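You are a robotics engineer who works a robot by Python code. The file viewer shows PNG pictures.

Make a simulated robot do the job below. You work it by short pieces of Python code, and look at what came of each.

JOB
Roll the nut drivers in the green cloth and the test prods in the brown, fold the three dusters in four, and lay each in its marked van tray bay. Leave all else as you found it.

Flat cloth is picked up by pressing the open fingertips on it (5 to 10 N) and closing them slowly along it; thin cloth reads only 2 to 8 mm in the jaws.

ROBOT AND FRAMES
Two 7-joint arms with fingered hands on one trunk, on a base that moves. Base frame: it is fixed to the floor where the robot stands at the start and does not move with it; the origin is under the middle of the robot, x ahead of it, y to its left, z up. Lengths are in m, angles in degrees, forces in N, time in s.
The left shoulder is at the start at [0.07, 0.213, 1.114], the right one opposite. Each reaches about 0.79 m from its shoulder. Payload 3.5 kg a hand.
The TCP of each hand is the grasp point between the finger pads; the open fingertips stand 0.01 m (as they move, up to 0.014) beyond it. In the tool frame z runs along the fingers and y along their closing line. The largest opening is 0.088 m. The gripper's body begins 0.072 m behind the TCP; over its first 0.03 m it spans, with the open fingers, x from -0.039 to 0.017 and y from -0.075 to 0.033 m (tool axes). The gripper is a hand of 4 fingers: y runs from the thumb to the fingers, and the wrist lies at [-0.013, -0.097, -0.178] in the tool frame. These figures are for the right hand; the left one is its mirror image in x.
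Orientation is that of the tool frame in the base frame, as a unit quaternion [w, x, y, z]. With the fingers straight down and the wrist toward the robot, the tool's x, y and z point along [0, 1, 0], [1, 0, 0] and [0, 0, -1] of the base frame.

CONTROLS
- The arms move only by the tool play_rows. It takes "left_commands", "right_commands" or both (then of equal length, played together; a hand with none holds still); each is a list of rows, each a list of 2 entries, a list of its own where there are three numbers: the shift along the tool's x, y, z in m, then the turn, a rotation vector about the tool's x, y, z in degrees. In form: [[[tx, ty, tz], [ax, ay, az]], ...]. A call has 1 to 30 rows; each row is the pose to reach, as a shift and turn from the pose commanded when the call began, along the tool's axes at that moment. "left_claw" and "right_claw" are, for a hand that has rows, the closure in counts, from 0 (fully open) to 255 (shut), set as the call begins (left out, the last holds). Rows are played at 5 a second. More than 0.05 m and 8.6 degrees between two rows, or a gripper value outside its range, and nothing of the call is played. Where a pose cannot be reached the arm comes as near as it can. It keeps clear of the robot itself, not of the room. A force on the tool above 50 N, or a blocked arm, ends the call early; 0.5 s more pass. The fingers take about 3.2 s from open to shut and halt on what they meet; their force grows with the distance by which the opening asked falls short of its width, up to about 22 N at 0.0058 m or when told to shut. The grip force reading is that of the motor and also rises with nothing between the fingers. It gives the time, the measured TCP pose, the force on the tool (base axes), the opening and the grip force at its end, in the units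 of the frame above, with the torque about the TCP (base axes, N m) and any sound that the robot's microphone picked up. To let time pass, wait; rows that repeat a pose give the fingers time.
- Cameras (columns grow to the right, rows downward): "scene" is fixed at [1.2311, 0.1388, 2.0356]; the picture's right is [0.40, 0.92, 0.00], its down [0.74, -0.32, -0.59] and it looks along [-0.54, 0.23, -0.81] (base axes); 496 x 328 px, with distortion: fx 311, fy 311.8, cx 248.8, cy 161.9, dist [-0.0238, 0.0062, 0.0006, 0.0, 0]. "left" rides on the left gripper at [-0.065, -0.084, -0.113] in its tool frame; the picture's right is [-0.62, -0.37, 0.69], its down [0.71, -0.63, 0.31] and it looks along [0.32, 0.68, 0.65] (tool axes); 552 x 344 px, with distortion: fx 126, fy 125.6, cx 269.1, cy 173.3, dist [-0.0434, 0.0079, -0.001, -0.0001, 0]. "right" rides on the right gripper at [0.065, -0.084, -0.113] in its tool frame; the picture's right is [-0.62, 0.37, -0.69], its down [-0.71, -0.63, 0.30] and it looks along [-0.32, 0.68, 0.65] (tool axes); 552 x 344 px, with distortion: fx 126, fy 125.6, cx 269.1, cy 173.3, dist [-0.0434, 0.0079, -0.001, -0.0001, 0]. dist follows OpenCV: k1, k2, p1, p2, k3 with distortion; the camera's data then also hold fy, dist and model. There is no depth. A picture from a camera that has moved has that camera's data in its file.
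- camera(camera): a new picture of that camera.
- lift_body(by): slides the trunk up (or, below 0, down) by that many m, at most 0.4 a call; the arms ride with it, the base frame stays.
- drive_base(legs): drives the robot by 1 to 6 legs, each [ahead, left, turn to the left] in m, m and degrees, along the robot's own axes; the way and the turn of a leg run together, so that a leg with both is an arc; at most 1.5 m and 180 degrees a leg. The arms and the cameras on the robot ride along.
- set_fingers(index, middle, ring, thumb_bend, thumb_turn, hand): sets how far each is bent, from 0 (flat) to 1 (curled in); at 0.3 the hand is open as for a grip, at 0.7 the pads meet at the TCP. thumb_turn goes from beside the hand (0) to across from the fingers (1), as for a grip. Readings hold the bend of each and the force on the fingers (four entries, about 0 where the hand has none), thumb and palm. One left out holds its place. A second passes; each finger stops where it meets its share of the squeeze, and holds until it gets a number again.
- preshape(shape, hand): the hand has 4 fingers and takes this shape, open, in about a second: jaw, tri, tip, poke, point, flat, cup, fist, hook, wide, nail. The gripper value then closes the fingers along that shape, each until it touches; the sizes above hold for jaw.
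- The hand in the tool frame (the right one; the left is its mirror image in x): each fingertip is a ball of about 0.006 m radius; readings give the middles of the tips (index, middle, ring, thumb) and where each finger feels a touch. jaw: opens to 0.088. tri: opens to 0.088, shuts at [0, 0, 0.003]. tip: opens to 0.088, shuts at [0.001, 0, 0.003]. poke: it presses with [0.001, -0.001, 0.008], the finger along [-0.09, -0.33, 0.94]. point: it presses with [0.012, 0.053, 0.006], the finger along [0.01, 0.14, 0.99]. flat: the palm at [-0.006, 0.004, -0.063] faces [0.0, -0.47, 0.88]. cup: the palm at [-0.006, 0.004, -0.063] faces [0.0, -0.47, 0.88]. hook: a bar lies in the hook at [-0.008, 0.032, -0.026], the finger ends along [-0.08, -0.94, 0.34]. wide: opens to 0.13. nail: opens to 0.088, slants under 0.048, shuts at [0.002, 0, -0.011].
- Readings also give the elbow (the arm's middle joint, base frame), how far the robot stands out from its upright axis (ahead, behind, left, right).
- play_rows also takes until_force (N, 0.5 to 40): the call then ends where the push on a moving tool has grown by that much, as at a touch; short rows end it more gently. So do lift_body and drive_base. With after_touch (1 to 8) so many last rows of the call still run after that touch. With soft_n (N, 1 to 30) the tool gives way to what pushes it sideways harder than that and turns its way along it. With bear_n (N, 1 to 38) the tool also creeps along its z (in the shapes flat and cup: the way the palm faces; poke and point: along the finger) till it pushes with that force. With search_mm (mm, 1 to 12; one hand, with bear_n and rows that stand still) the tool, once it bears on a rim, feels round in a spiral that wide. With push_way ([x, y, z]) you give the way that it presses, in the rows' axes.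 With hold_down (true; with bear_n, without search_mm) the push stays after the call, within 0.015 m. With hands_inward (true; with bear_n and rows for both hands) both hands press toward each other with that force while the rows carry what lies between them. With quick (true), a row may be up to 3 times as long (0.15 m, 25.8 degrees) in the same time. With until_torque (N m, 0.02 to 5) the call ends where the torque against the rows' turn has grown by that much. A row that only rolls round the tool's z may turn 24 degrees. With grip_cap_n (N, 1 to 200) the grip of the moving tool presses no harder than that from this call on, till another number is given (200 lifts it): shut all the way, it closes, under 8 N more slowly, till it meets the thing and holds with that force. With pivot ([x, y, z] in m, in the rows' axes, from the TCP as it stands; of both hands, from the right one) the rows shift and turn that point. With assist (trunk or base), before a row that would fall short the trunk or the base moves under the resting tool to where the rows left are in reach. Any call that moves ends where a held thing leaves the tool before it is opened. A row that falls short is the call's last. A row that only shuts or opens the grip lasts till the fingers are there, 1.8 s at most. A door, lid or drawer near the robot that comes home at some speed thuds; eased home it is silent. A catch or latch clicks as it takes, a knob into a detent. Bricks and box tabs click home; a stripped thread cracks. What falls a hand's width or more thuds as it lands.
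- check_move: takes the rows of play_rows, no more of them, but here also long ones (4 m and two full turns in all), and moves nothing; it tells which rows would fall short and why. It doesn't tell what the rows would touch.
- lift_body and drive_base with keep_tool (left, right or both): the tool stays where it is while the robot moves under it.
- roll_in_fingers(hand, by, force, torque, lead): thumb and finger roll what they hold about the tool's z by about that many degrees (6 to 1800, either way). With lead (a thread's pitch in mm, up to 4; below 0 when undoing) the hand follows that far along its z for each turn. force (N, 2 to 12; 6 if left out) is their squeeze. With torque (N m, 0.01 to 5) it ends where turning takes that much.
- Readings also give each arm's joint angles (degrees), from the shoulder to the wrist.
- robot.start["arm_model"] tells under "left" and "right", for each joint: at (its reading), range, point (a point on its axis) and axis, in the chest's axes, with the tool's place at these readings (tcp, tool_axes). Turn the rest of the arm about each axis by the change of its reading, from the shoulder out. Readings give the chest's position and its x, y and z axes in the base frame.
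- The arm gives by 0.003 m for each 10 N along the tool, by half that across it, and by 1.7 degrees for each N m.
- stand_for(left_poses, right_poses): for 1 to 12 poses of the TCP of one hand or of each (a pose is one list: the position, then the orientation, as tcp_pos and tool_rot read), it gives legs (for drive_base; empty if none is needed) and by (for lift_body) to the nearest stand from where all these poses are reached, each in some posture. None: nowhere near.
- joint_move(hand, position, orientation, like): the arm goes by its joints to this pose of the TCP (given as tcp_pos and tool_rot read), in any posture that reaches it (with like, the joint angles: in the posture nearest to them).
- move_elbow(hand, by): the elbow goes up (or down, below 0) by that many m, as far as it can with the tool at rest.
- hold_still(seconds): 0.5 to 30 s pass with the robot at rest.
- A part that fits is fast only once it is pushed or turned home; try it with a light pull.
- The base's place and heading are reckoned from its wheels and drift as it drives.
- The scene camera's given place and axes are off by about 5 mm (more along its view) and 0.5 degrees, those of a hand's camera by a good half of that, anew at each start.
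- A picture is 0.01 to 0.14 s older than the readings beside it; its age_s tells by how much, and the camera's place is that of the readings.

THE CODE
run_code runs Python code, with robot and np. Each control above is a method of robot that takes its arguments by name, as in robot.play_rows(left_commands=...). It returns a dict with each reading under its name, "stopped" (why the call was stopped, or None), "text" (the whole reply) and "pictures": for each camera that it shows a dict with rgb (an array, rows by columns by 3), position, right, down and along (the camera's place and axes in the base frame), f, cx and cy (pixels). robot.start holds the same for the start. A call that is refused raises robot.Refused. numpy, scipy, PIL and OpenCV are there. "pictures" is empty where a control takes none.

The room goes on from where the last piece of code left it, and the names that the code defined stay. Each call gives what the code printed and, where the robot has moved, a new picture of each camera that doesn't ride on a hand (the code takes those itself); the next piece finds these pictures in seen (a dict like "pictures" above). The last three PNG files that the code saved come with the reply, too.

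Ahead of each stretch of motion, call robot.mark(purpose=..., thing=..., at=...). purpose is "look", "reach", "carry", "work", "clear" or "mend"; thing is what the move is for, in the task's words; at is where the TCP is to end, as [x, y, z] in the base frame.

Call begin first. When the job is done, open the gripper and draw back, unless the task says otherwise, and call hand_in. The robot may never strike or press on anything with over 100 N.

Request:
begin()

```text
The code runs in /workdir/runs/start0.
time_s: 0.0
left_tcp_pos: [0.1307, 0.6603, 1.0084]
left_tool_rot: [0.002, 0.705, 0.709, -0.003]
left_ft_force: [0.0, 0.0, 0.0]
left_ft_torque: [0.0, 0.0, 0.0]
left_grip_width: 0.0874
left_grip_force: 0.0
left_shape: jaw
left_bend: [0.3, 0.3, 0.3, 0.3, 0.97]
left_finger forces: [0.0, 0.1, 0.1, 0.1, 0.0, 0.0]
left_fingertips: [[-0.0054, 0.0493, 0.0019], [0.0097, 0.0502, 0.0033], [0.0232, 0.0495, -0.0001], [-0.0003, -0.0506, 0.0025]]
left_joint angles: [59.0, 136.0, 111.7, 79.9, 60.3, -47.6, -122.7]
left_elbow: [-0.09, 0.4371, 1.223]
right_tcp_pos: [0.4612, 0.0036, 1.0919]
right_tool_rot: [-0.001, 0.704, 0.71, -0.002]
right_ft_force: [0.0, 0.0, 0.0]
right_ft_torque: [0.0, 0.0, 0.0]
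right_grip_width: 0.0874
right_grip_force: 0.1
right_shape: jaw
right_bend: [0.3, 0.3, 0.3, 0.3, 0.97]
right_finger forces: [0.1, 0.1, 0.0, 0.1, 0.0, 0.1]
right_fingertips: [[0.005, 0.0491, 0.0022], [-0.0092, 0.0501, 0.0034], [-0.0236, 0.0498, 0.0003], [-0.0002, -0.0502, 0.0008]]
right_joint angles: [152.7, 5.1, 62.0, 105.2, 58.6, -18.5, 8.5]
right_elbow: [0.2181, -0.2137, 1.3711]
trunk travel left (down, up): [-0.677, 0.163]
robot x, y, heading: [-0.0032, -0.0038, -0.0]
stands out: [0.53, 0.26, 0.72, 0.28]
chest position: [0.0011, 0.0024, 1.1134]
chest axes: [[1.0, 0.0, -0.001], [0.0, 1.0, -0.0022], [0.001, 0.0022, 1.0]]
at 0 s; pictures: scene
```

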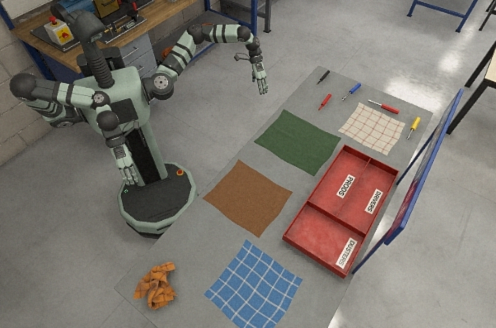

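```python
import numpy as np, cv2
from PIL import Image
print(robot.start.keys())
print(robot.start['text'][:3000])
s=robot.start['pictures']['scene']
print({k:v for k,v in s.items() if k!='rgb'})
Image.fromarray(s['rgb']).resize((1488,984),Image.LANCZOS).save('s.png')
for c in ['left','right']:
    r=robot.camera(camera=c)
    p=r['pictures'][c]
    print({k:v for k,v in p.items() if k!='rgb'})
    Image.fromarray(p['rgb']).resize((1104,688),Image.LANCZOS).save(c+'.png')
print(robot.start['arm_model'])
```

```text
dict_keys(['stopped', 'text', 'time_s', 'left_tcp_pos', 'left_tool_rot', 'left_ft_force', 'left_ft_torque', 'left_grip_width', 'left_grip_force', 'left_shape', 'left_bend', 'left_finger forces', 'left_fingertips', 'left_joint angles', 'left_elbow', 'right_tcp_pos', 'right_tool_rot', 'right_ft_force', 'right_ft_torque', 'right_grip_width', 'right_grip_force', 'right_shape', 'right_bend', 'right_finger forces', 'right_fingertips', 'right_joint angles', 'right_elbow', 'trunk travel left (down, up)', 'robot x, y, heading', 'stands out', 'chest position', 'chest axes', 'pictures', 'arm_model'])
time_s: 0.0
left_tcp_pos: [0.1307, 0.6603, 1.0084]
left_tool_rot: [0.002, 0.705, 0.709, -0.003]
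left_ft_force: [0.0, 0.0, 0.0]
left_ft_torque: [0.0, 0.0, 0.0]
left_grip_width: 0.0874
left_grip_force: 0.0
left_shape: jaw
left_bend: [0.3, 0.3, 0.3, 0.3, 0.97]
left_finger forces: [0.0, 0.1, 0.1, 0.1, 0.0, 0.0]
left_fingertips: [[-0.0054, 0.0493, 0.0019], [0.0097, 0.0502, 0.0033], [0.0232, 0.0495, -0.0001], [-0.0003, -0.0506, 0.0025]]
left_joint angles: [59.0, 136.0, 111.7, 79.9, 60.3, -47.6, -122.7]
left_elbow: [-0.09, 0.4371, 1.223]
right_tcp_pos: [0.4612, 0.0036, 1.0919]
right_tool_rot: [-0.001, 0.704, 0.71, -0.002]
right_ft_force: [0.0, 0.0, 0.0]
right_ft_torque: [0.0, 0.0, 0.0]
right_grip_width: 0.0874
right_grip_force: 0.1
right_shape: jaw
right_bend: [0.3, 0.3, 0.3, 0.3, 0.97]
right_finger forces: [0.1, 0.1, 0.0, 0.1, 0.0, 0.1]
right_fingertips: [[0.005, 0.0491, 0.0022], [-0.0092, 0.0501, 0.0034], [-0.0236, 0.0498, 0.0003], [-0.0002, -0.0502, 0.0008]]
right_joint angles: [152.7, 5.1, 62.0, 105.2, 58.6, -18.5, 8.5]
right_elbow: [0.2181, -0.2137, 1.3711]
trunk travel left (down, up): [-0.677, 0.163]
robot x, y, heading: [-0.0032, -0.0038, -0.0]
stands out: [0.53, 0.26, 0.72, 0.28]
chest position: [0.0011, 0.0024, 1.1134]
chest axes: [[1.0, 0.0, -0.001], [0.0, 1.0, -0.0022], [0.001, 0.0022, 1.0]]
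{'position': array([1.2311, 0.1388, 2.0356]), 'right': array([0.3986, 0.9171, 0.    ]), 'down': array([ 0.7414, -0.3222, -0.5887]), 'along': array([-0.54  ,  0.2346, -0.8083]), 'f': 311.0, 'cx': 248.8, 'cy': 161.9, 'fy': 311.8, 'dist': array([-0.0238,  0.0062,  0.0006,  0.    ,  0.    ]), 'model': 'radial', 'age_s': 0.064}
{'position': array([0.0477, 0.5955, 1.1225]), 'right': array([-0.367 , -0.6259, -0.6882]), 'down': array([-0.633 ,  0.7102, -0.3083]), 'along': array([ 0.6817,  0.3224, -0.6568]), 'f': 126.0, 'cx': 269.1, 'cy': 173.3, 'fy': 125.6, 'dist': array([-0.0434,  0.0079, -0.001 , -0.0001,  0.    ]), 'model': 'radial', 'age_s': 0.086}
{'position': array([0.3773, 0.0686, 1.2053]), 'right': array([ 0.3757, -0.6159,  0.6924]), 'down': array([-0.6255, -0.7199, -0.3009]), 'along': array([ 0.6838, -0.3201, -0.6558]), 'f': 126.0, 'cx': 269.1, 'cy': 173.3, 'fy': 125.6, 'dist': array([-0.0434,  0.0079, -0.001 , -0.0001,  0.    ]), 'model': 'radial', 'age_s': 0.068}
{'left': {'at': [58.97, 135.99, 111.7, 79.87, 60.25, -47.6, -122.67], 'range': [[-66.0, 170.0], [-23.0, 147.0], [-147.0, 147.0], [2.0, 144.0], [-84.0, 84.0], [-115.0, 115.0], [-172.0, 172.0]], 'point': [[0.0688, 0.143, 0.0005], [0.0688, 0.2104, 0.0007], [0.0142, 0.2719, 0.0336], [-0.0916, 0.4345, 0.11], [0.0252, 0.6237, 0.1321], [0.0314, 0.6685, 0.0757], [0.0646, 0.6686, 0.0318]], 'axis': [[0.0, -1.0, -0.0022], [0.5146, -0.0019, 0.8574], [0.6167, -0.6939, -0.3717], [-0.2579, 0.268, -0.9283], [-0.7379, 0.5655, 0.3683], [0.6694, 0.5442, 0.5057], [-0.6026, -0.0002, 0.798]], 'slides': [False, False, False, False, False, False, False], 'tcp': [0.1285, 0.6558, -0.102], 'tool_axes': [[-0.0044, 1.0, -0.003], [1.0, 0.0044, 0.001], [0.001, -0.003, -1.0]]}, 'right': {'at': [152.75, 5.07, 61.97, 105.17, 58.65, -18.49, 8.49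], 'range': [[-66.0, 170.0], [-23.0, 147.0], [-147.0, 147.0], [2.0, 144.0], [-84.0, 84.0], [-115.0, 115.0], [-172.0, 172.0]], 'point': [[0.0688, -0.1478, -0.0001], [0.0688, -0.2153, -0.0002], [0.1091, -0.2233, 0.0782], [0.2163, -0.2166, 0.257], [0.3031, -0.0191, 0.1986], [0.3624, -0.0151, 0.1574], [0.3954, -0.0147, 0.1134]], 'axis': [[0.0, -1.0, -0.0022], [0.8895, 0.001, -0.457], [0.4552, -0.0903, 0.8858], [-0.7661, 0.4672, 0.4414], [-0.5581, -0.143, -0.8174], [0.1264, -0.9882, 0.0866], [0.6008, 0.0068, -0.7994]], 'slides': [False, False, False, False, False, False, False], 'tcp': [0.4589, -0.0013, -0.0205], 'tool_axes': [[-0.0085, 1.0, 0.0021], [1.0, 0.0085, -0.0013], [-0.0013, 0.0021, -1.0]]}}
at 0 s; pictures: s.png, left.png, right.png
```

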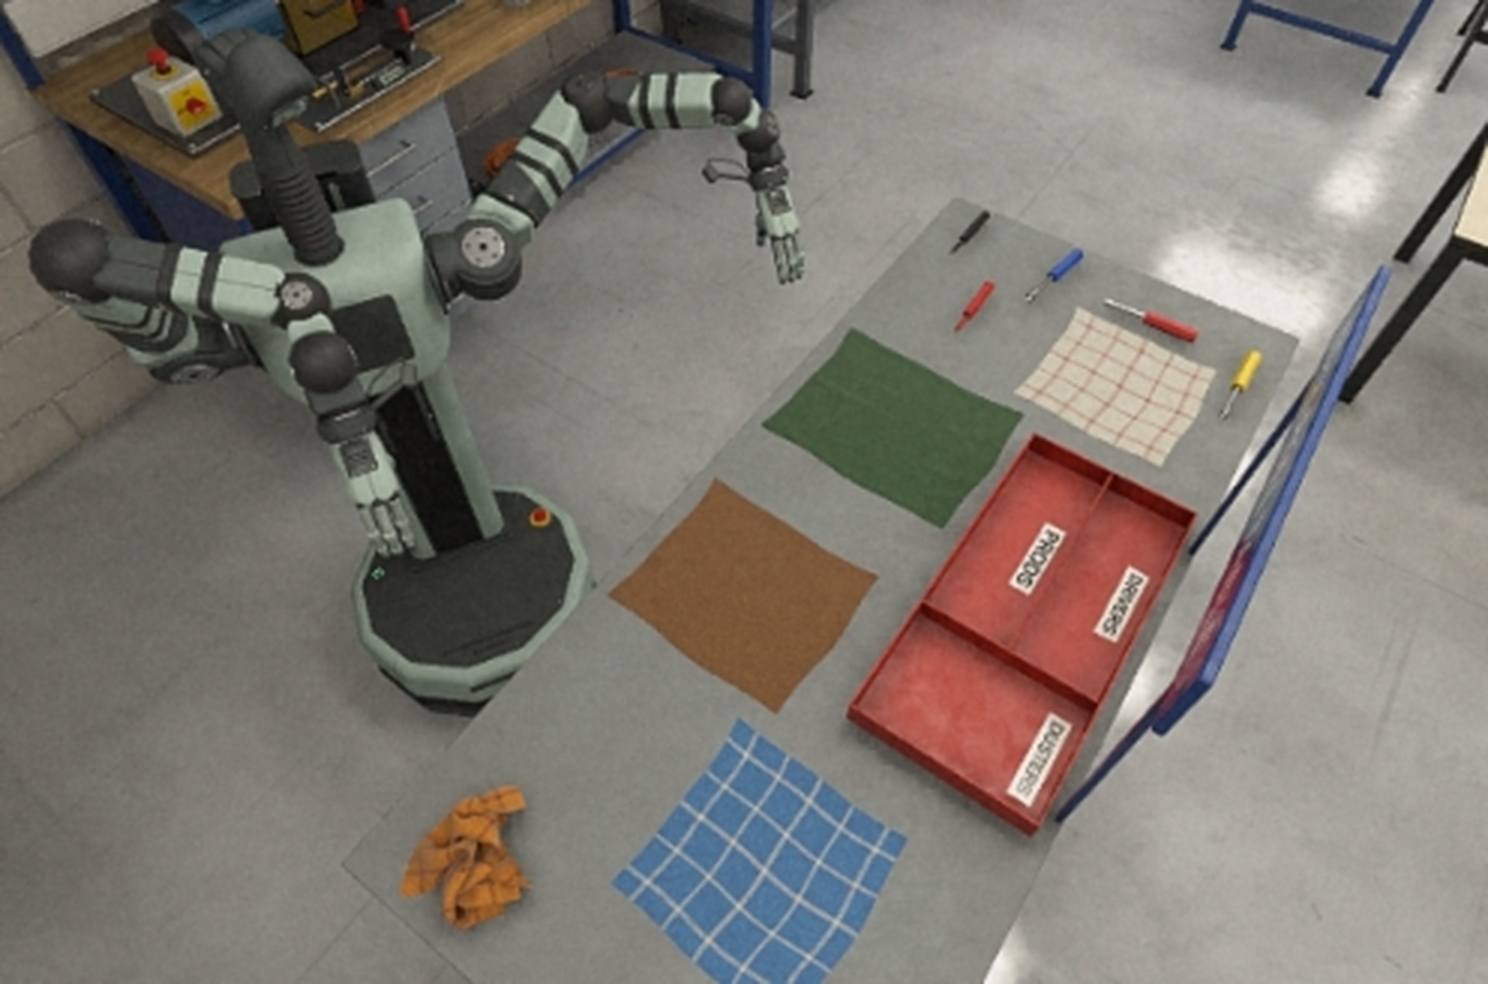

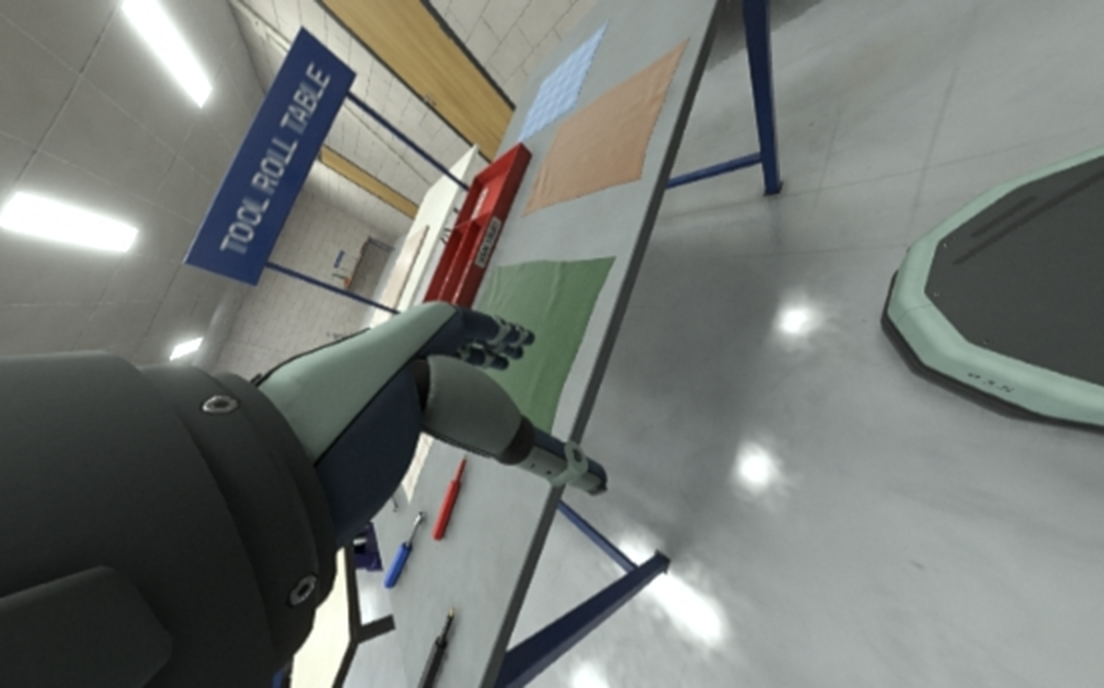

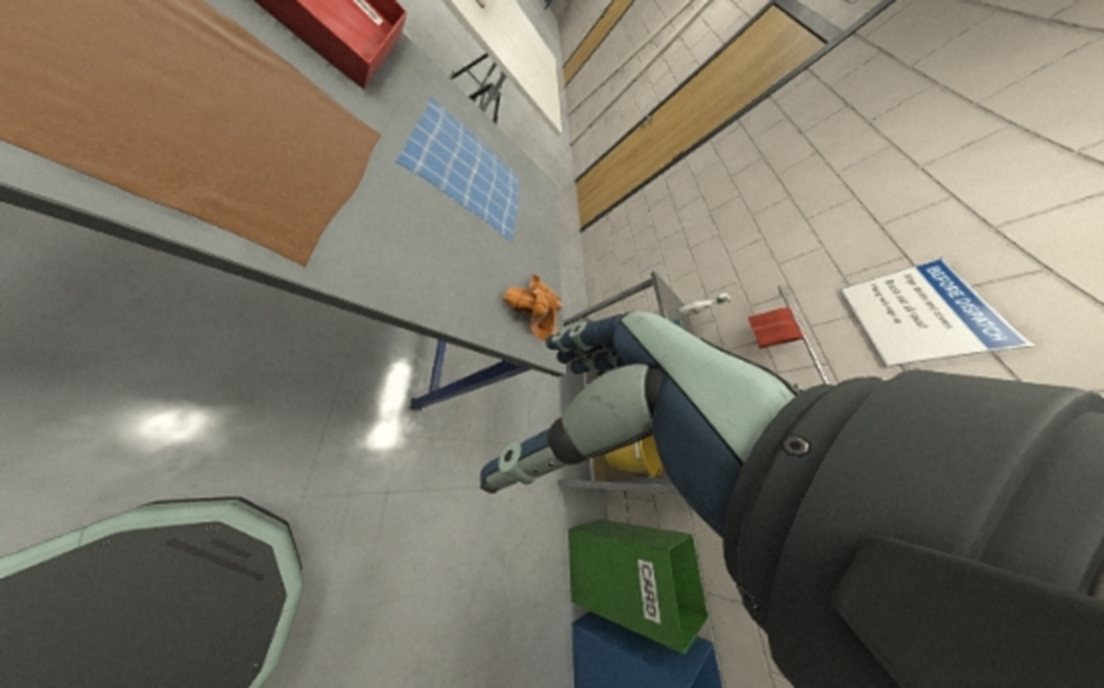

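```python
from scipy.spatial.transform import Rotation as Rot
def K(p): return np.array([[p['f'],0,p['cx']],[0,p.get('fy',p['f']),p['cy']],[0,0,1.]])
def Rm(p): return np.array([p['right'],p['down'],p['along']],float)
def ray(p,u,v):
    n=cv2.undistortPointsIter(np.array([[[u,v]]],float),K(p),np.array(p['dist'],float),None,None,(3,100,1e-9))[0,0]
    d=Rm(p).T@np.array([n[0],n[1],1]); return d/np.linalg.norm(d)
def onz(p,u,v,z):
    d=ray(p,u,v); o=np.array(p['position']); return o+d*(z-o[2])/d[2]
def proj(p,X):
    X=np.atleast_2d(np.array(X,float)); c=(X-p['position'])@Rm(p).T
    z=np.where(c[:,2]>1e-3,c[:,2],np.nan)
    x=c[:,0]/z;y=c[:,1]/z;r2=x*x+y*y;k1,k2,p1,p2,k3=p['dist']
    f=1+k1*r2+k2*r2**2+k3*r2**3
    xd=x*f+2*p1*x*y+p2*(r2+2*x*x);yd=y*f+p1*(r2+2*y*y)+2*p2*x*y
    return np.stack([p['f']*xd+p['cx'],p['fy']*yd+p['cy']],1)
def tri(obs):
    A=np.zeros((3,3));b=np.zeros(3)
    for p,u,v in obs:
        d=ray(p,u,v);M=np.eye(3)-np.outer(d,d);A+=M;b+=M@p['position']
    X=np.linalg.solve(A,b)
    return X,[np.round(proj(p,X)[0]-[u,v],1) for p,u,v in obs]
S0=robot.start['pictures']['scene']
L0=robot.camera(camera='left')['pictures']['left']
R0=robot.camera(camera='right')['pictures']['right']
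def s3(u,v): return (S0,(u+.5)/3-.5,(v+.5)/3-.5)
def h2(p,u,v): return (p,(u+.5)/2-.5,(v+.5)/2-.5)
print('brown near right',tri([s3(609,595),h2(R0,305,266),h2(L0,690,39)]))
print('brown far right',tri([s3(777,713),h2(R0,381,135)]))
print('brown near left',tri([s3(716,478),h2(L0,640,179)]))
print('brown far left',tri([s3(879,576),h2(L0,524,214)]))
print('green near right',tri([s3(763,425),h2(L0,615,257)]))
print('blue',tri([s3(740,717),h2(R0,397,161)]))
print('blue',tri([s3(907,838),h2(R0,431,99)]))
print('blue',tri([s3(613,882),h2(R0,510,240)]))
print('table corner',tri([s3(342,863),h2(R0,562,373)]))
```

```text
brown near right (array([0.53410197, 0.21772397, 0.85300393]), [array([-1.1, -0.6]), array([ 1., -1.]), array([-0.6,  2.2])])
brown far right (array([0.79658467, 0.37081974, 0.84770649]), [array([-0., -0.]), array([0., 0.])])
brown near left (array([0.404852  , 0.44155009, 0.85287456]), [array([-0.4, -0. ]), array([-0.6,  0.5])])
brown far left (array([0.66763355, 0.58799663, 0.85599575]), [array([-1.1,  0.4]), array([-0.9,  0.6])])
green near right (array([0.33487874, 0.55316503, 0.85187133]), [array([-0.6,  0.1]), array([-0.9,  0.6])])
blue (array([0.78296465, 0.32207728, 0.84937415]), [array([-0.2,  0.1]), array([-0.2, -0.2])])
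blue (array([1.01017114, 0.44914514, 0.8479913 ]), [array([-0.3,  0.4]), array([-0.3, -0.4])])
blue (array([0.91318476, 0.10178645, 0.84823398]), [array([ 0.5, -0.3]), array([0.3, 0.3])])
table corner (array([ 0.75959572, -0.19790348,  0.84150626]), [array([ 0.7, -0. ]), array([0.4, 0.4])])
at 0 s; pictures: none, as the robot has not moved
```

```python
ZT=0.85
e0=onz(*s3(342,863),ZT); e1=onz(*s3(955,197),ZT); e2=onz(*s3(1299,338),ZT); e3=onz(*s3(984,980),ZT)
print(e0,e1,e2,e3)
d=e1-e0; print(np.degrees(np.arctan2(d[1],d[0])), np.linalg.norm(d))
d=e2-e3; print(np.degrees(np.arctan2(d[1],d[0])))
d=e2-e1; print(np.degrees(np.arctan2(d[1],d[0])), np.linalg.norm(d))
```

```text
[ 0.76194879 -0.19790785  0.85      ] [-0.06121367  1.16203382  0.85      ] [0.5311895  1.52257353 0.85      ] [1.18383886 0.4537695  0.85      ]
121.18620403785218 1.589665936621102
121.40970787599984
31.32491530911575 0.6934914581758617
at 0 s; pictures: none, as the robot has not moved
```

```python
TH=np.radians(31.3)
RW=Rot.from_euler('z',TH).as_matrix()  # table axes in base
def W2B(p): return RW@np.array(p,float)
def B2W(p): return RW.T@np.array(p,float)
def topdown(p,u0,u1,v0,v1,z=0.85,res=0.001,grid=0.05,name=None,marks=[],gain=1.0):
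    H=int(round((u1-u0)/res));Wd=int(round((v1-v0)/res))
    uu=u1-(np.arange(H)+.5)*res; vv=v1-(np.arange(Wd)+.5)*res
    U,V=np.meshgrid(uu,vv,indexing='ij')
    P=np.stack([U.ravel(),V.ravel(),np.full(U.size,z)],1)@RW.T
    c=(P-p['position'])@Rm(p).T
    px=proj(p,P)
    bad=(c[:,2]<=0.01)|(np.hypot(c[:,0],c[:,1])>3.4*np.abs(c[:,2]))
    px[bad]=-100
    px=np.nan_to_num(px,nan=-100).astype(np.float32)
    im=cv2.remap(np.ascontiguousarray(p['rgb']),px[:,0].reshape(H,Wd),px[:,1].reshape(H,Wd),cv2.INTER_CUBIC)
    if gain!=1: im=np.clip(im.astype(float)*gain,0,255).astype(np.uint8)
    raw=im.copy()
    if grid:
        ov=im.copy()
        for u in np.arange(np.ceil(u0/grid)*grid,u1,grid):
            y=int((u1-u)/res); cv2.line(ov,(0,y),(Wd,y),(255,255,255),1)
        for v in np.arange(np.ceil(v0/grid)*grid,v1,grid):
            x=int((v1-v)/res); cv2.line(ov,(x,0),(x,H),(255,255,255),1)
        im=cv2.addWeighted(ov,0.25,im,0.75,0)
        for u in np.arange(np.ceil(u0/grid)*grid,u1,grid):
            y=int((u1-u)/res); cv2.putText(im,'%.2f'%u,(2,y+4),0,0.4,(255,255,0),1)
        for v in np.arange(np.ceil(v0/grid)*grid,v1,grid):
            x=int((v1-v)/res); cv2.putText(im,'%.2f'%v,(x-15,12),0,0.4,(255,255,0),1)
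    for m in marks:
        cv2.drawMarker(im,(int((v1-m[1])/res),int((u1-m[0])/res)),(255,0,255),cv2.MARKER_CROSS,10,1)
    if name: Image.fromarray(im).save(name)
    return raw
# average a few scene frames
def scene(n=4):
    ps=[robot.camera(camera='scene')['pictures']['scene'] for i in range(n)]
    p=dict(ps[-1]); p['rgb']=np.mean([q['rgb'] for q in ps],0).round().astype(np.uint8); return p
S0a=scene(6)
topdown(S0a,0.45,1.35,-0.65,1.1,name='t.png');
topdown(S0a,0.5,1.3,0.3,1.1,res=0.0007,name='t2.png');
topdown(S0a,0.5,1.3,-0.6,0.35,res=0.0007,name='t3.png');
```

```text
at 0 s; pictures: t.png, t2.png, t3.png
```

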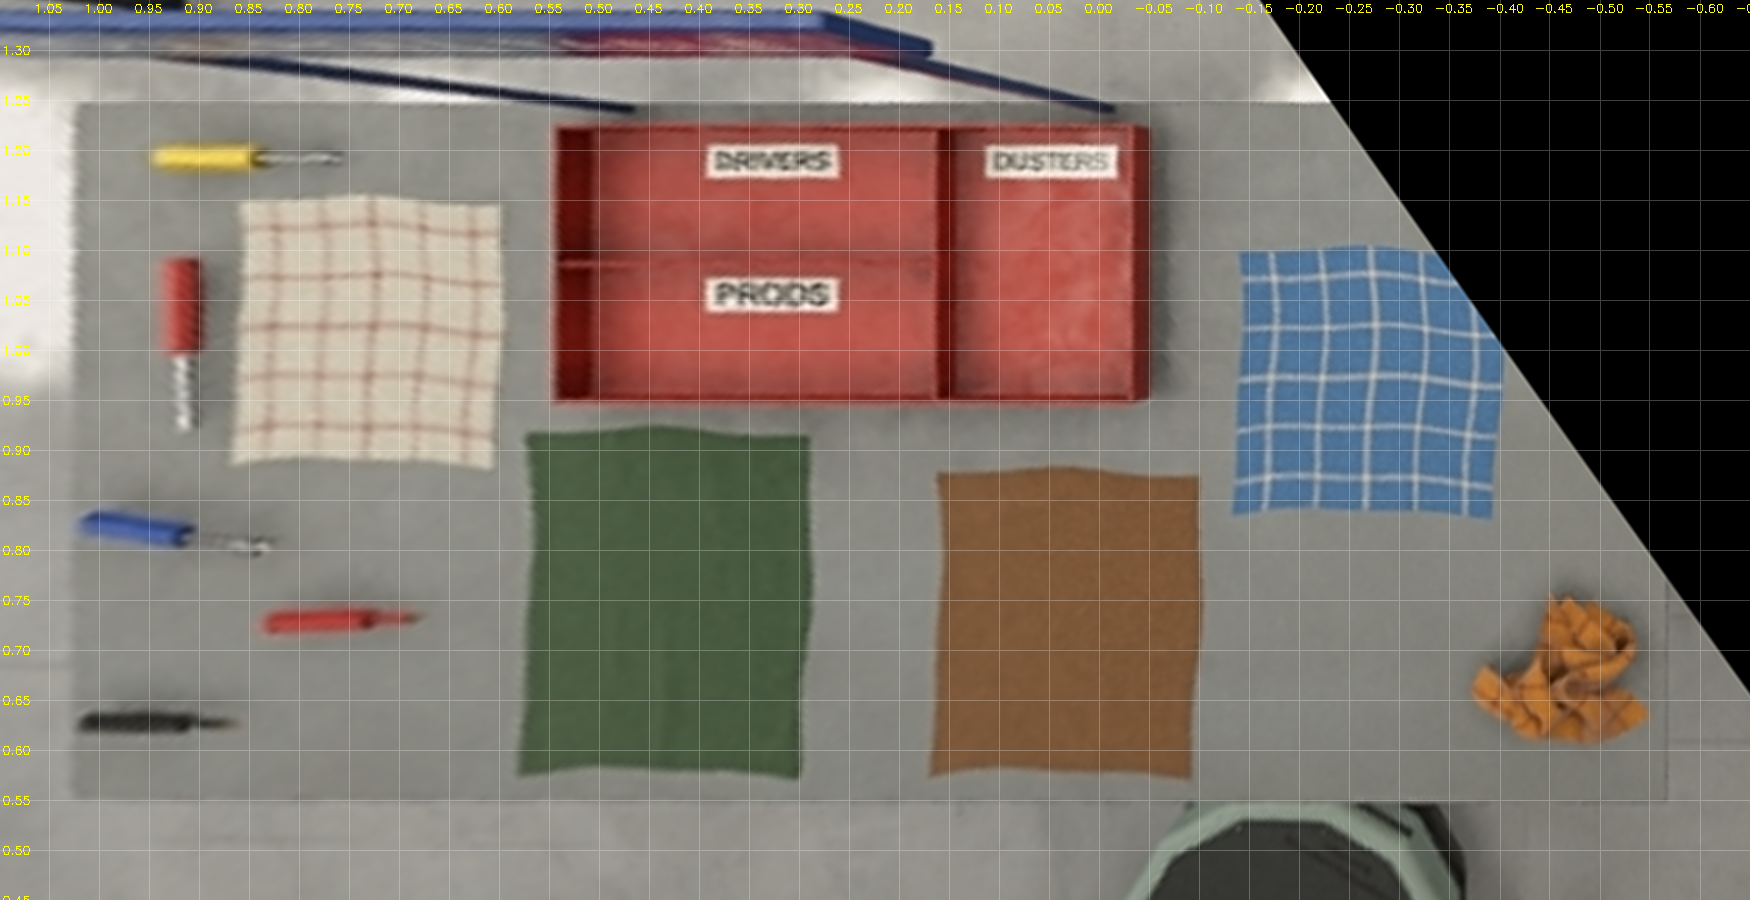

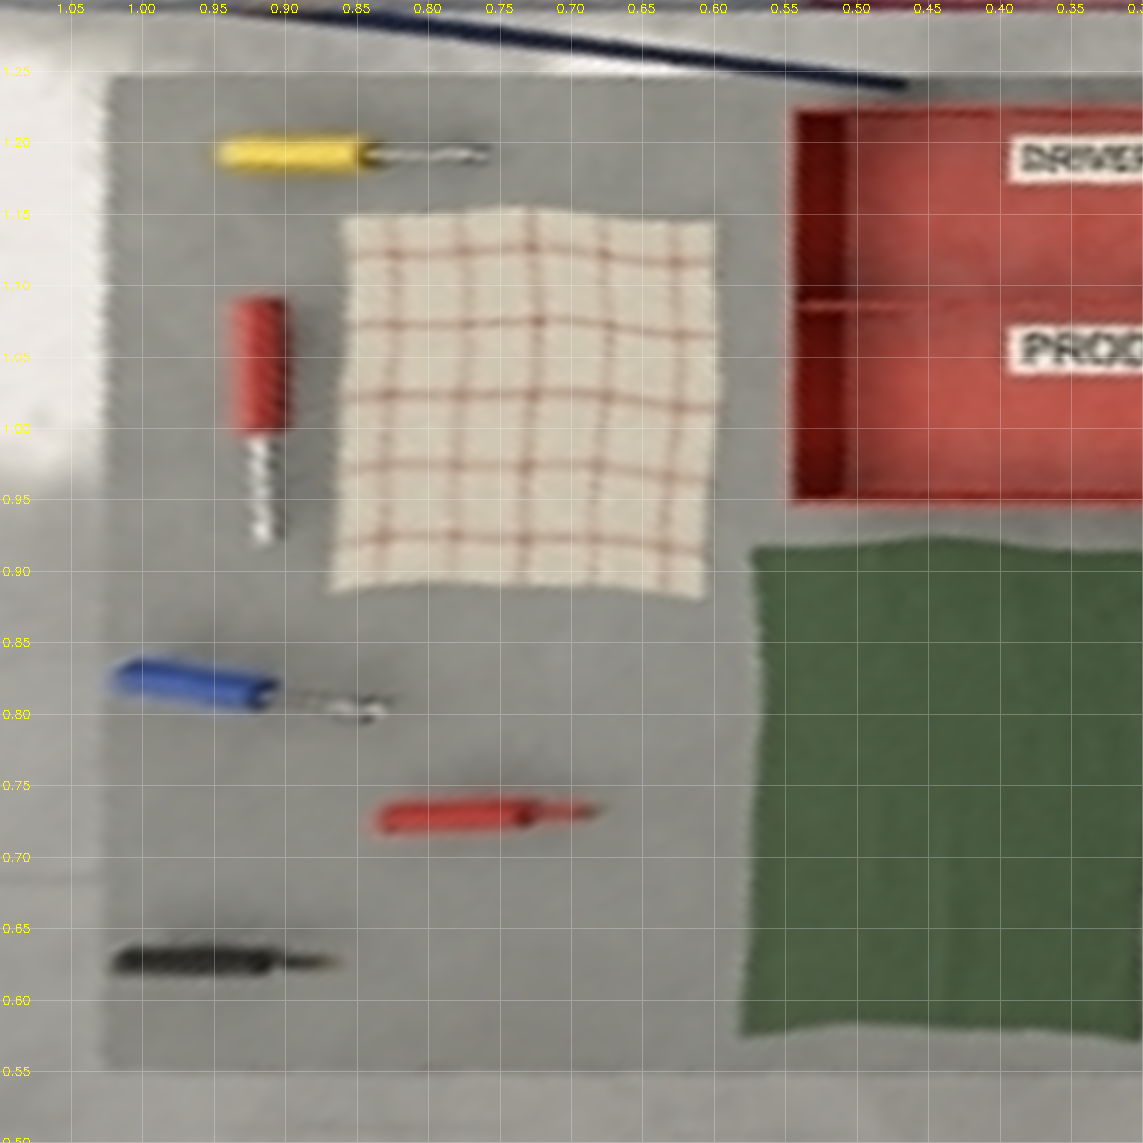

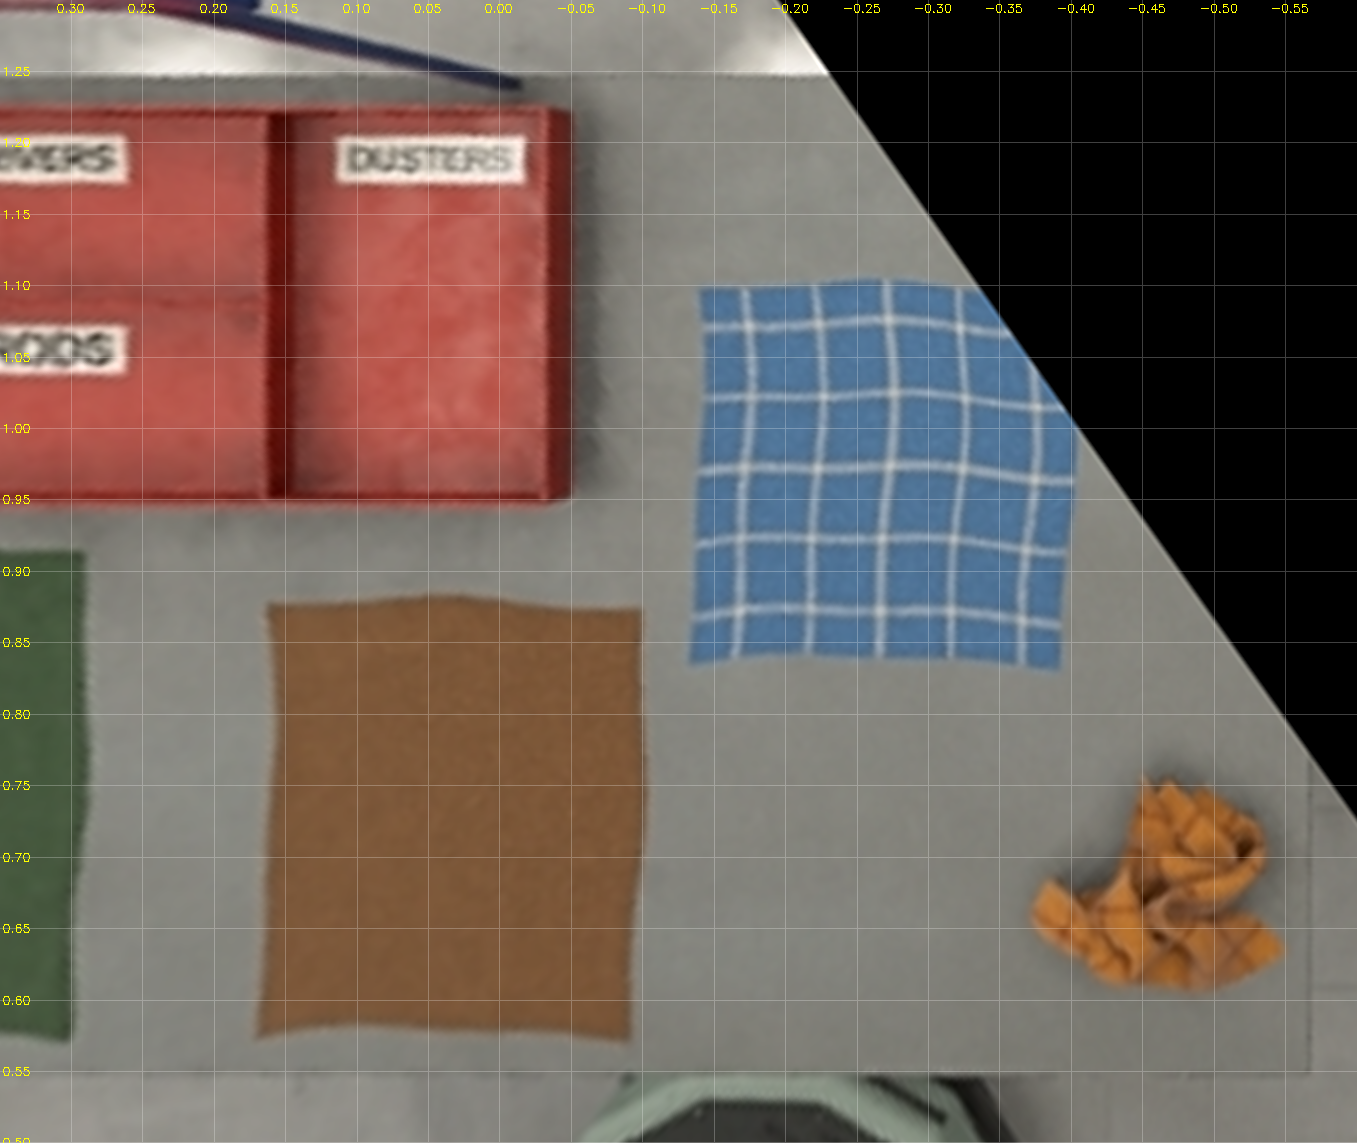

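```python
import time
def crop(p,x0,y0,x1,y1,s,name,gain=1):
    im=cv2.resize(p['rgb'][y0:y1,x0:x1],None,fx=s,fy=s,interpolation=cv2.INTER_CUBIC)
    im=np.clip(im*float(gain),0,255).astype(np.uint8)
    for x in range((x0+9)//10*10,x1,10):
        X=int((x-x0+.5)*s); cv2.line(im,(X,0),(X,6),(255,255,0),1); cv2.putText(im,str(x),(X-10,18),0,0.35,(255,255,0),1)
    for y in range((y0+9)//10*10,y1,10):
        Y=int((y-y0+.5)*s); cv2.line(im,(0,Y),(6,Y),(255,255,0),1); cv2.putText(im,str(y),(8,Y+4),0,0.35,(255,255,0),1)
    Image.fromarray(im).save(name)
crop(S0a,60,50,220,250,5,'a.png',1.5)
crop(S0a,270,130,420,290,6,'b.png',1.2)
crop(S0a,300,55,435,160,9,'c.png',1.2)
print('legs', B2W(onz(*h2(L0,665,565),0)), B2W(onz(*h2(L0,773,190),0)), B2W(onz(*h2(R0,415,407),0)))
```

```text
legs [0.57634143 0.99376956 0.        ] [ 0.59077299 -0.53765057  0.        ] [ 0.58014203 -0.51958082  0.        ]
at 0 s; pictures: a.png, b.png, c.png
```

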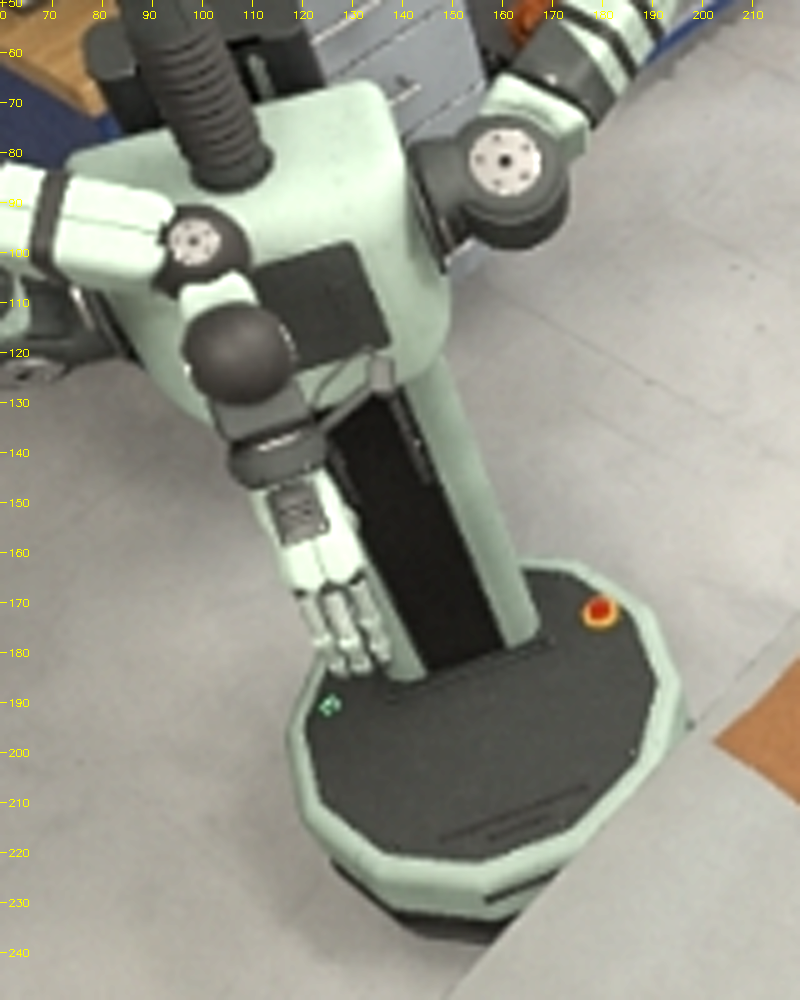

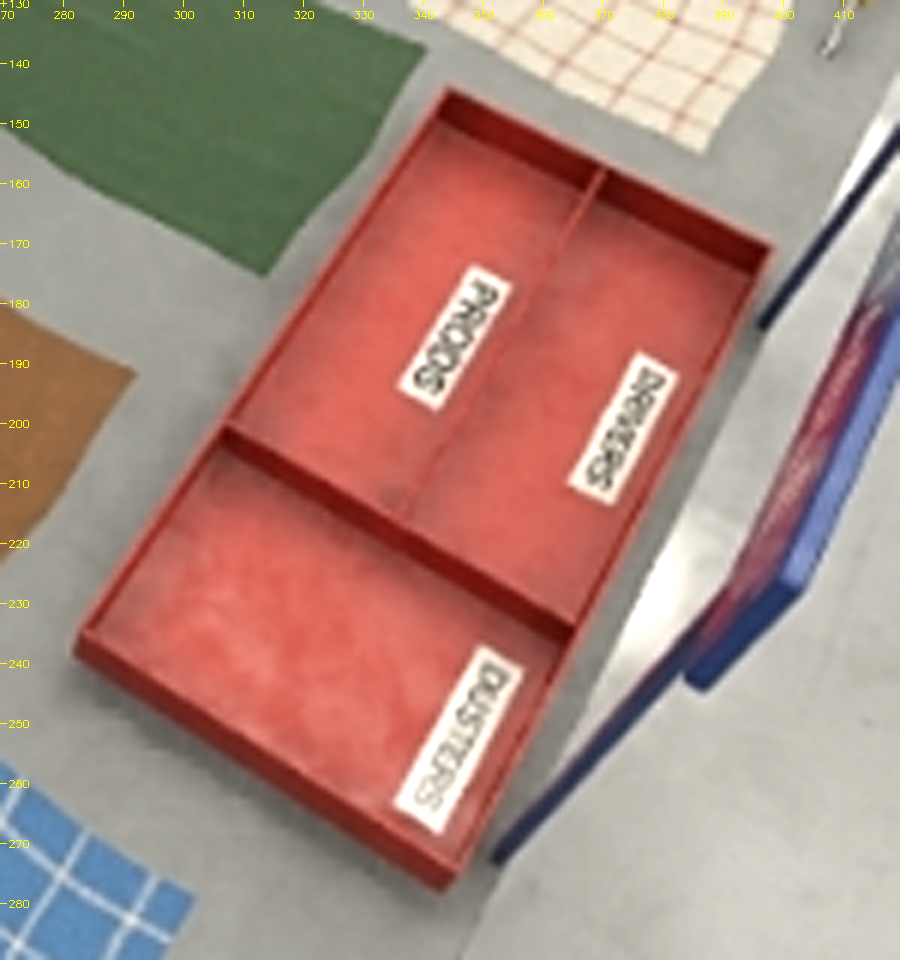

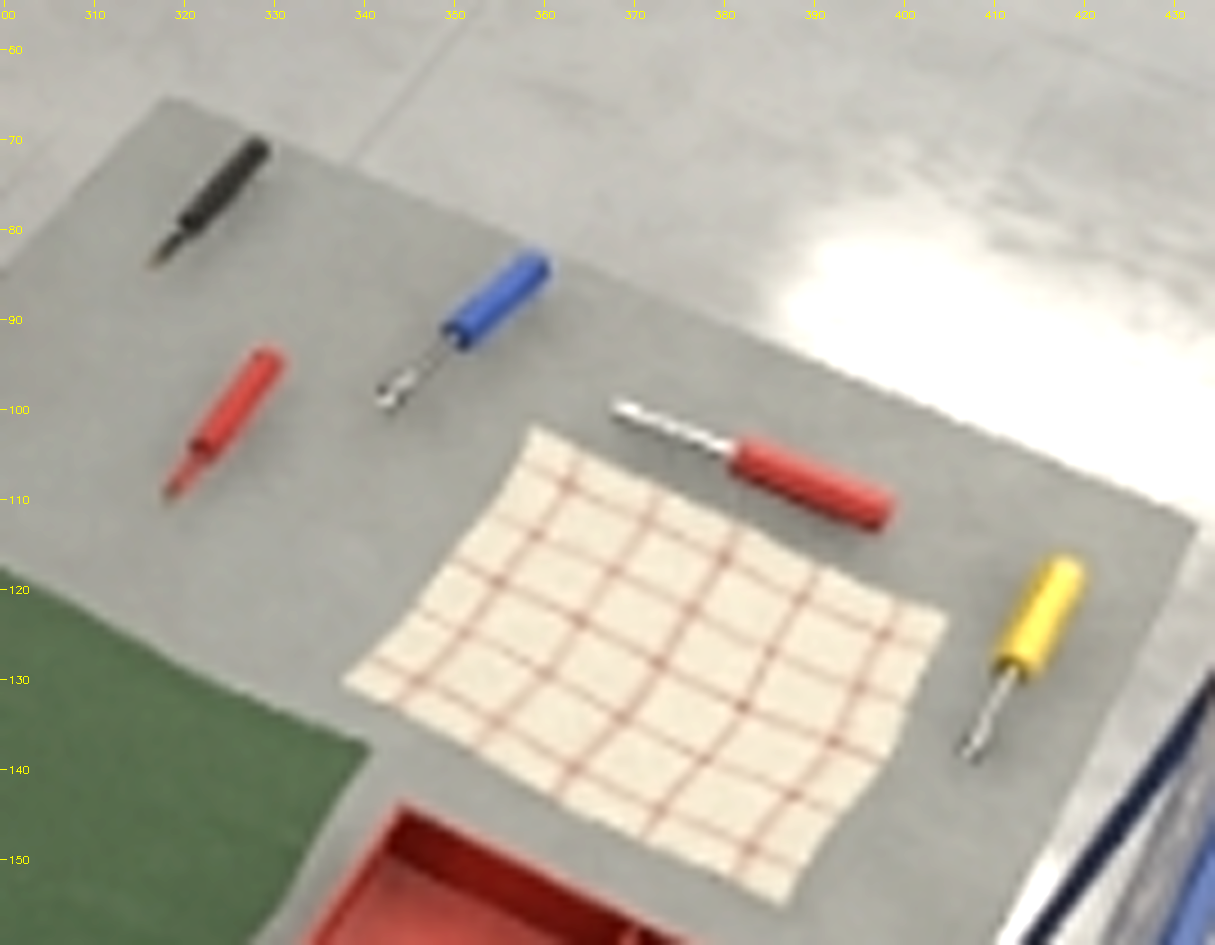

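```python
for z in [0.15,0.2,0.25,0.3]:
    print(z,[np.round(onz(S0a,*q,z)[:2],3) for q in [(138,186),(168,177),(117,197),(195,186),(155,224),(175,162)]])
# chest: symmetric pairs
from scipy.optimize import least_squares
def sym(a,b):
    f=lambda x: np.r_[proj(S0a,[x[0],x[1],x[2]])[0]-a, proj(S0a,[x[0],-x[1],x[2]])[0]-b]
    r=least_squares(f,[0.1,0.1,1.0]); return np.round(r.x,3),np.round(r.fun,1)
print('top',sym((135,66),(73,81)))
print('cam in W',B2W(S0a['position']))
def ony(p,u,v,y):
    d=ray(p,u,v); o=p['position']; return o+d*(y-o[1])/d[1]
print(proj(S0a,[[0.14,0.1,0.95],[0.14,0.1,1.0],[0.14,0.1,0.9],[0.16,0.1,1.0],[0.18,0.1,1.0],[0.14,0.12,1.2]]))
# tray height
a=B2W(onz(S0a,343.5,149.5,0.853)); 
for z in [0.88,0.89,0.9,0.91]: print(z,B2W(onz(S0a,343.5,143.5,z)),a, B2W(onz(S0a,346,274.5,z)),B2W(onz(S0a,343,278.5,0.85)))
# sign
for z in [1.1,1.2,1.25,1.3,1.35,1.4]: print(z,B2W(onz(S0a,384,240,z)),B2W(onz(S0a,402,226,z)))

AM=robot.start['arm_model']
def fk(h,q,full=False):
    m=AM[h]; R=np.eye(3); t=np.zeros(3); pts=[];axs=[]
    for i in range(7):
        a=np.array(m['axis'][i]);a=a/np.linalg.norm(a);p=np.array(m['point'][i])
        pts.append(R@p+t);axs.append(R@a)
        Ri=Rot.from_rotvec(a*np.radians(q[i]-m['at'][i])).as_matrix()
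        t=R@(p-Ri@p)+t; R=R@Ri
    P=R@np.array(m['tcp'])+t; T=R@np.array(m['tool_axes']).T
    return (P,T,np.array(pts),np.array(axs)) if full else (P,T)
def ik(h,P,T,q0,w=0.002,it=60):
    rg=np.array(AM[h]['range']); q=np.clip(np.array(q0,float),rg[:,0]+1,rg[:,1]-1)
    def f(q):
        p,t=fk(h,q); return np.r_[(p-P)*10,Rot.from_matrix(t@T.T).as_rotvec(),w*np.radians(q-q0)]
    r=least_squares(f,q,bounds=(rg[:,0],rg[:,1]),max_nfev=it)
    return r.x,np.linalg.norm(r.fun[:3])/10,np.degrees(np.linalg.norm(r.fun[3:6]))
print(fk('left',AM['left']['at']))
for h in ['left','right']:
    P,T,pts,axs=fk(h,[0]*7,True); print(h,P,T,pts.round(3),axs.round(2))
```

```text
0.15 [array([-0.149, -0.122]), array([-0.138,  0.094]), array([-0.118, -0.275]), array([0.013, 0.251]), array([ 0.187, -0.079]), array([-0.249,  0.177])]
0.2 [array([-0.112, -0.115]), array([-0.102,  0.096]), array([-0.082, -0.264]), array([0.045, 0.248]), array([ 0.215, -0.074]), array([-0.21 ,  0.176])]
0.25 [array([-0.076, -0.108]), array([-0.066,  0.097]), array([-0.047, -0.253]), array([0.077, 0.245]), array([ 0.243, -0.068]), array([-0.17 ,  0.175])]
0.3 [array([-0.039, -0.101]), array([-0.029,  0.098]), array([-0.011, -0.242]), array([0.11 , 0.242]), array([ 0.27 , -0.062]), array([-0.131,  0.174])]
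top (array([-0.055,  0.135,  1.158]), array([-0.1, -0.4,  0.1,  0.4]))
cam in W [ 1.12403352 -0.52098109  2.0356    ]
[[148.69310059 128.3569096 ]
 [145.86822312 120.95580986]
 [151.36957178 135.3635352 ]
 [146.82385413 123.91341013]
 [147.79493644 126.91765395]
 [137.72630582  85.34863192]]
0.88 [0.9480903  0.51900926 0.88      ] [0.96010967 0.50868885 0.853     ] [ 1.22140065 -0.04318145  0.88      ] [ 1.22101779 -0.05064025  0.85      ]
0.89 [0.94961283 0.51000969 0.89      ] [0.96010967 0.50868885 0.853     ] [ 1.22055808 -0.04731609  0.89      ] [ 1.22101779 -0.05064025  0.85      ]
0.9 [0.95113536 0.50101012 0.9       ] [0.96010967 0.50868885 0.853     ] [ 1.21971552 -0.05145074  0.9       ] [ 1.22101779 -0.05064025  0.85      ]
0.91 [0.95265788 0.49201055 0.91      ] [0.96010967 0.50868885 0.853     ] [ 1.21887295 -0.05558538  0.91      ] [ 1.22101779 -0.05064025  0.85      ]
1.1 [1.25596969 0.03341529 1.1       ] [1.28676096 0.11308515 1.1       ]
1.2 [ 1.24186792 -0.02584042  1.2       ] [1.26936811 0.04531407 1.2       ]
1.25 [ 1.23481704 -0.05546827  1.25      ] [1.26067169 0.01142853 1.25      ]
1.3 [ 1.22776615 -0.08509612  1.3       ] [ 1.25197527 -0.02245701  1.3       ]
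1.35 [ 1.22071527 -0.11472398  1.35      ] [ 1.24327885 -0.05634255  1.35      ]
1.4 [ 1.21366438 -0.14435183  1.4       ] [ 1.23458243 -0.09022809  1.4       ]
(array([ 0.1285,  0.6558, -0.102 ]), array([[-0.0044,  1.    ,  0.001 ],
       [ 1.    ,  0.0044, -0.003 ],
       [-0.003 ,  0.001 , -1.    ]]))
left [ 0.04000958  0.19943344 -0.78861065] [[-6.53258130e-05  7.99249241e-01 -6.01024080e-01]
 [ 1.00001122e+00  1.51200115e-03  1.90156976e-03]
 [ 2.43389453e-03 -6.01014745e-01 -7.99234909e-01]] [[ 0.069  0.143  0.   ]
 [ 0.069  0.21   0.001]
 [ 0.069  0.211 -0.088]
 [ 0.04   0.211 -0.294]
 [ 0.069  0.212 -0.516]
 [ 0.069  0.212 -0.588]
 [ 0.07   0.212 -0.643]] [[ 0. -1. -0.]
 [ 1. -0.  0.]
 [-0. -0.  1.]
 [ 0.  1.  0.]
 [ 1. -0.  0.]
 [-0. -1. -0.]
 [-0. -0.  1.]]
right [ 0.03999672 -0.20104366 -0.78959094] [[-1.89199006e-04  7.99234094e-01 -6.01046681e-01]
 [ 1.00003597e+00  1.45037570e-03  1.62838284e-03]
 [ 2.16600853e-03 -6.01079611e-01 -7.99216076e-01]] [[ 0.069 -0.148 -0.   ]
 [ 0.069 -0.215 -0.   ]
 [ 0.069 -0.215 -0.089]
 [ 0.04  -0.215 -0.295]
 [ 0.069 -0.214 -0.517]
 [ 0.069 -0.214 -0.589]
 [ 0.069 -0.214 -0.644]] [[ 0. -1. -0.]
 [-1. -0. -0.]
 [ 0.  0. -1.]
 [-0.  1.  0.]
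 [-1. -0. -0.]
 [ 0. -1. -0.]
 [ 0.  0. -1.]]
at 0 s; pictures: none, as the robot has not moved
```

```python
R0T=np.array([[0,1,0],[1,0,0],[0,0,-1.]]).T  # columns: tool x,y,z in table axes
def ori(yaw=0,lean=0,roll=0):
    # yaw about z (left +), lean: body ahead (+) about v axis, roll about u axis
    return (Rot.from_euler('z',yaw,degrees=True)*Rot.from_euler('y',lean,degrees=True)*Rot.from_euler('x',roll,degrees=True)).as_matrix()@R0T
print(ori(0,30)[:,2])
rng=np.random.default_rng(0)
def sols(h,stand,zc,P,T,n=14):
    Rb=Rot.from_euler('z',stand[2],degrees=True).as_matrix()
    o=np.array([stand[0],stand[1],zc])
    Pc=Rb.T@(np.array(P)-o);Tc=Rb.T@T
    rg=np.array(AM[h]['range']);out=[]
    for i in range(n):
        q0=rg[:,0]+(rg[:,1]-rg[:,0])*(0.15+0.7*rng.random(7))
        q,e,a=ik(h,Pc,Tc,q0)
        if e<0.001 and a<0.5:
            el=Rb@fk(h,q,True)[2][3]+o
            mg=np.min(np.minimum(q-rg[:,0],rg[:,1]-q))
            out.append((round(mg),q.round(),el.round(2)))
    out.sort(key=lambda x:-x[0]); return out
for st in [(0.5,0.66,0),(0.52,0.66,10),(0.52,0.66,15)]:
    print(st)
    for h,P,T in [('left',(1.192,0.865,0.864),ori(0,-5)),('right',(1.025,0.905,0.864),ori(90,0))]:
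        for x in sols(h,st,1.14,P,T)[:4]: print(h,x)
print('green')
for h,P,T in [('left',(0.68,0.52,0.864),ori(0,0)),('right',(0.68,0.35,0.864),ori(0,0))]:
    for x in sols(h,(0.24,0.435,0),1.2,P,T)[:8]: print(h,x)
```

```text
[-0.5        0.        -0.8660254]
(0.5, 0.66, 0)
left (47, array([ 99.,  24.,  54.,  64.,  34.,   8., -44.]), array([0.85, 0.97, 1.17]))
left (45, array([103.,  22.,  46.,  64.,  30.,   5., -38.]), array([0.85, 0.96, 1.18]))
left (44, array([ 93.,  27.,  69.,  62.,  40.,  13., -55.]), array([0.84, 0.98, 1.15]))
left (42, array([ 90.,  28.,  76.,  61.,  42.,  16., -59.]), array([0.84, 0.99, 1.13]))
(0.52, 0.66, 10)
left (37, array([ 85.,  14.,  87.,  51.,  45.,  19., -70.]), array([0.83, 0.97, 1.11]))
left (37, array([ 87.,  14.,  82.,  52.,  43.,  16., -66.]), array([0.83, 0.97, 1.12]))
left (36, array([ 90.,  13.,  75.,  53.,  41.,  12., -61.]), array([0.83, 0.97, 1.13]))
left (35, array([ 92.,  12.,  68.,  53.,  39.,   9., -55.]), array([0.83, 0.97, 1.14]))
right (13, array([ 97., -10.,  57.,  53.,  24., -28., -83.]), array([0.89, 0.59, 1.16]))
right (6, array([105., -17.,  29.,  55.,  -8., -30., -55.]), array([0.88, 0.61, 1.19]))
right (4, array([105., -19.,  24.,  54., -15., -30., -49.]), array([0.87, 0.61, 1.19]))
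right (4, array([106., -19.,  23.,  54., -15., -30., -48.]), array([0.87, 0.61, 1.19]))
(0.52, 0.66, 15)
left (26, array([ 85.,   3.,  86.,  39.,  43.,  14., -74.]), array([0.82, 0.94, 1.11]))
left (25, array([ 90.,   2.,  69.,  41.,  39.,   4., -60.]), array([0.82, 0.94, 1.13]))
left (25, array([ 90.,   2.,  69.,  41.,  39.,   4., -60.]), array([0.82, 0.94, 1.13]))
left (23, array([ 95.,  -0.,  54.,  44.,  33.,  -2., -47.]), array([0.82, 0.93, 1.15]))
right (24, array([ 91.,   1.,  77.,  58.,  42., -16., -99.]), array([0.92, 0.57, 1.14]))
right (21, array([100.,  -2.,  55.,  63.,  21., -24., -80.]), array([0.92, 0.58, 1.17]))
right (19, array([103.,  -4.,  46.,  64.,  12., -25., -72.]), array([0.91, 0.59, 1.19]))
right (16, array([106.,  -7.,  38.,  64.,   2., -26., -64.]), array([0.9, 0.6, 1.2]))
green
left (23, array([114.,   2.,  35., 121.,  44.,  37.,  19.]), array([0.59, 0.64, 1.3 ]))
left (22, array([100.,  17.,  55., 119.,  62.,  43.,   9.]), array([0.6 , 0.71, 1.24]))
left (17, array([119.,  -6.,  28., 121.,  35.,  35.,  23.]), array([0.58, 0.6 , 1.32]))
left (16, array([  21.,   25.,  125.,  121.,  -35.,   92., -156.]), array([0.42, 0.75, 0.95]))
left (13, array([120., -10.,  25., 121.,  31.,  34.,  25.]), array([0.57, 0.58, 1.32]))
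left (10, array([  25.,   26.,  120.,  120.,  -46.,   92., -162.]), array([0.44, 0.75, 0.96]))
left (9, array([  25.,   26.,  119.,  120.,  -48.,   93., -163.]), array([0.44, 0.75, 0.96]))
left (0, array([ 78.,  27.,  84., 117.,  84.,  52.,  -0.]), array([0.58, 0.75, 1.14]))
right (23, array([102.,  15.,  52., 119.,  61.,  41.,  11.]), array([0.6 , 0.17, 1.25]))
right (17, array([ 97.,  19.,  60., 118.,  67.,  44.,   8.]), array([0.6 , 0.15, 1.22]))
right (16, array([  23.,   26.,  123.,  121.,  -37.,   92., -156.]), array([0.43, 0.11, 0.95]))
right (14, array([ 94.,  20.,  63., 118.,  70.,  45.,   7.]), array([0.59, 0.14, 1.21]))
right (14, array([  17.,   23.,  133.,  121.,  -16.,   92., -145.]), array([0.41, 0.12, 0.94]))
right (8, array([ 88.,  23.,  71., 117.,  76.,  48.,   4.]), array([0.59, 0.13, 1.18]))
right (6, array([ 86.,  24.,  74., 117.,  78.,  48.,   3.]), array([0.59, 0.13, 1.17]))
right (1, array([125., -22.,  16., 121.,  20.,  32.,  33.]), array([0.55, 0.34, 1.33]))
at 0 s; pictures: none, as the robot has not moved
```

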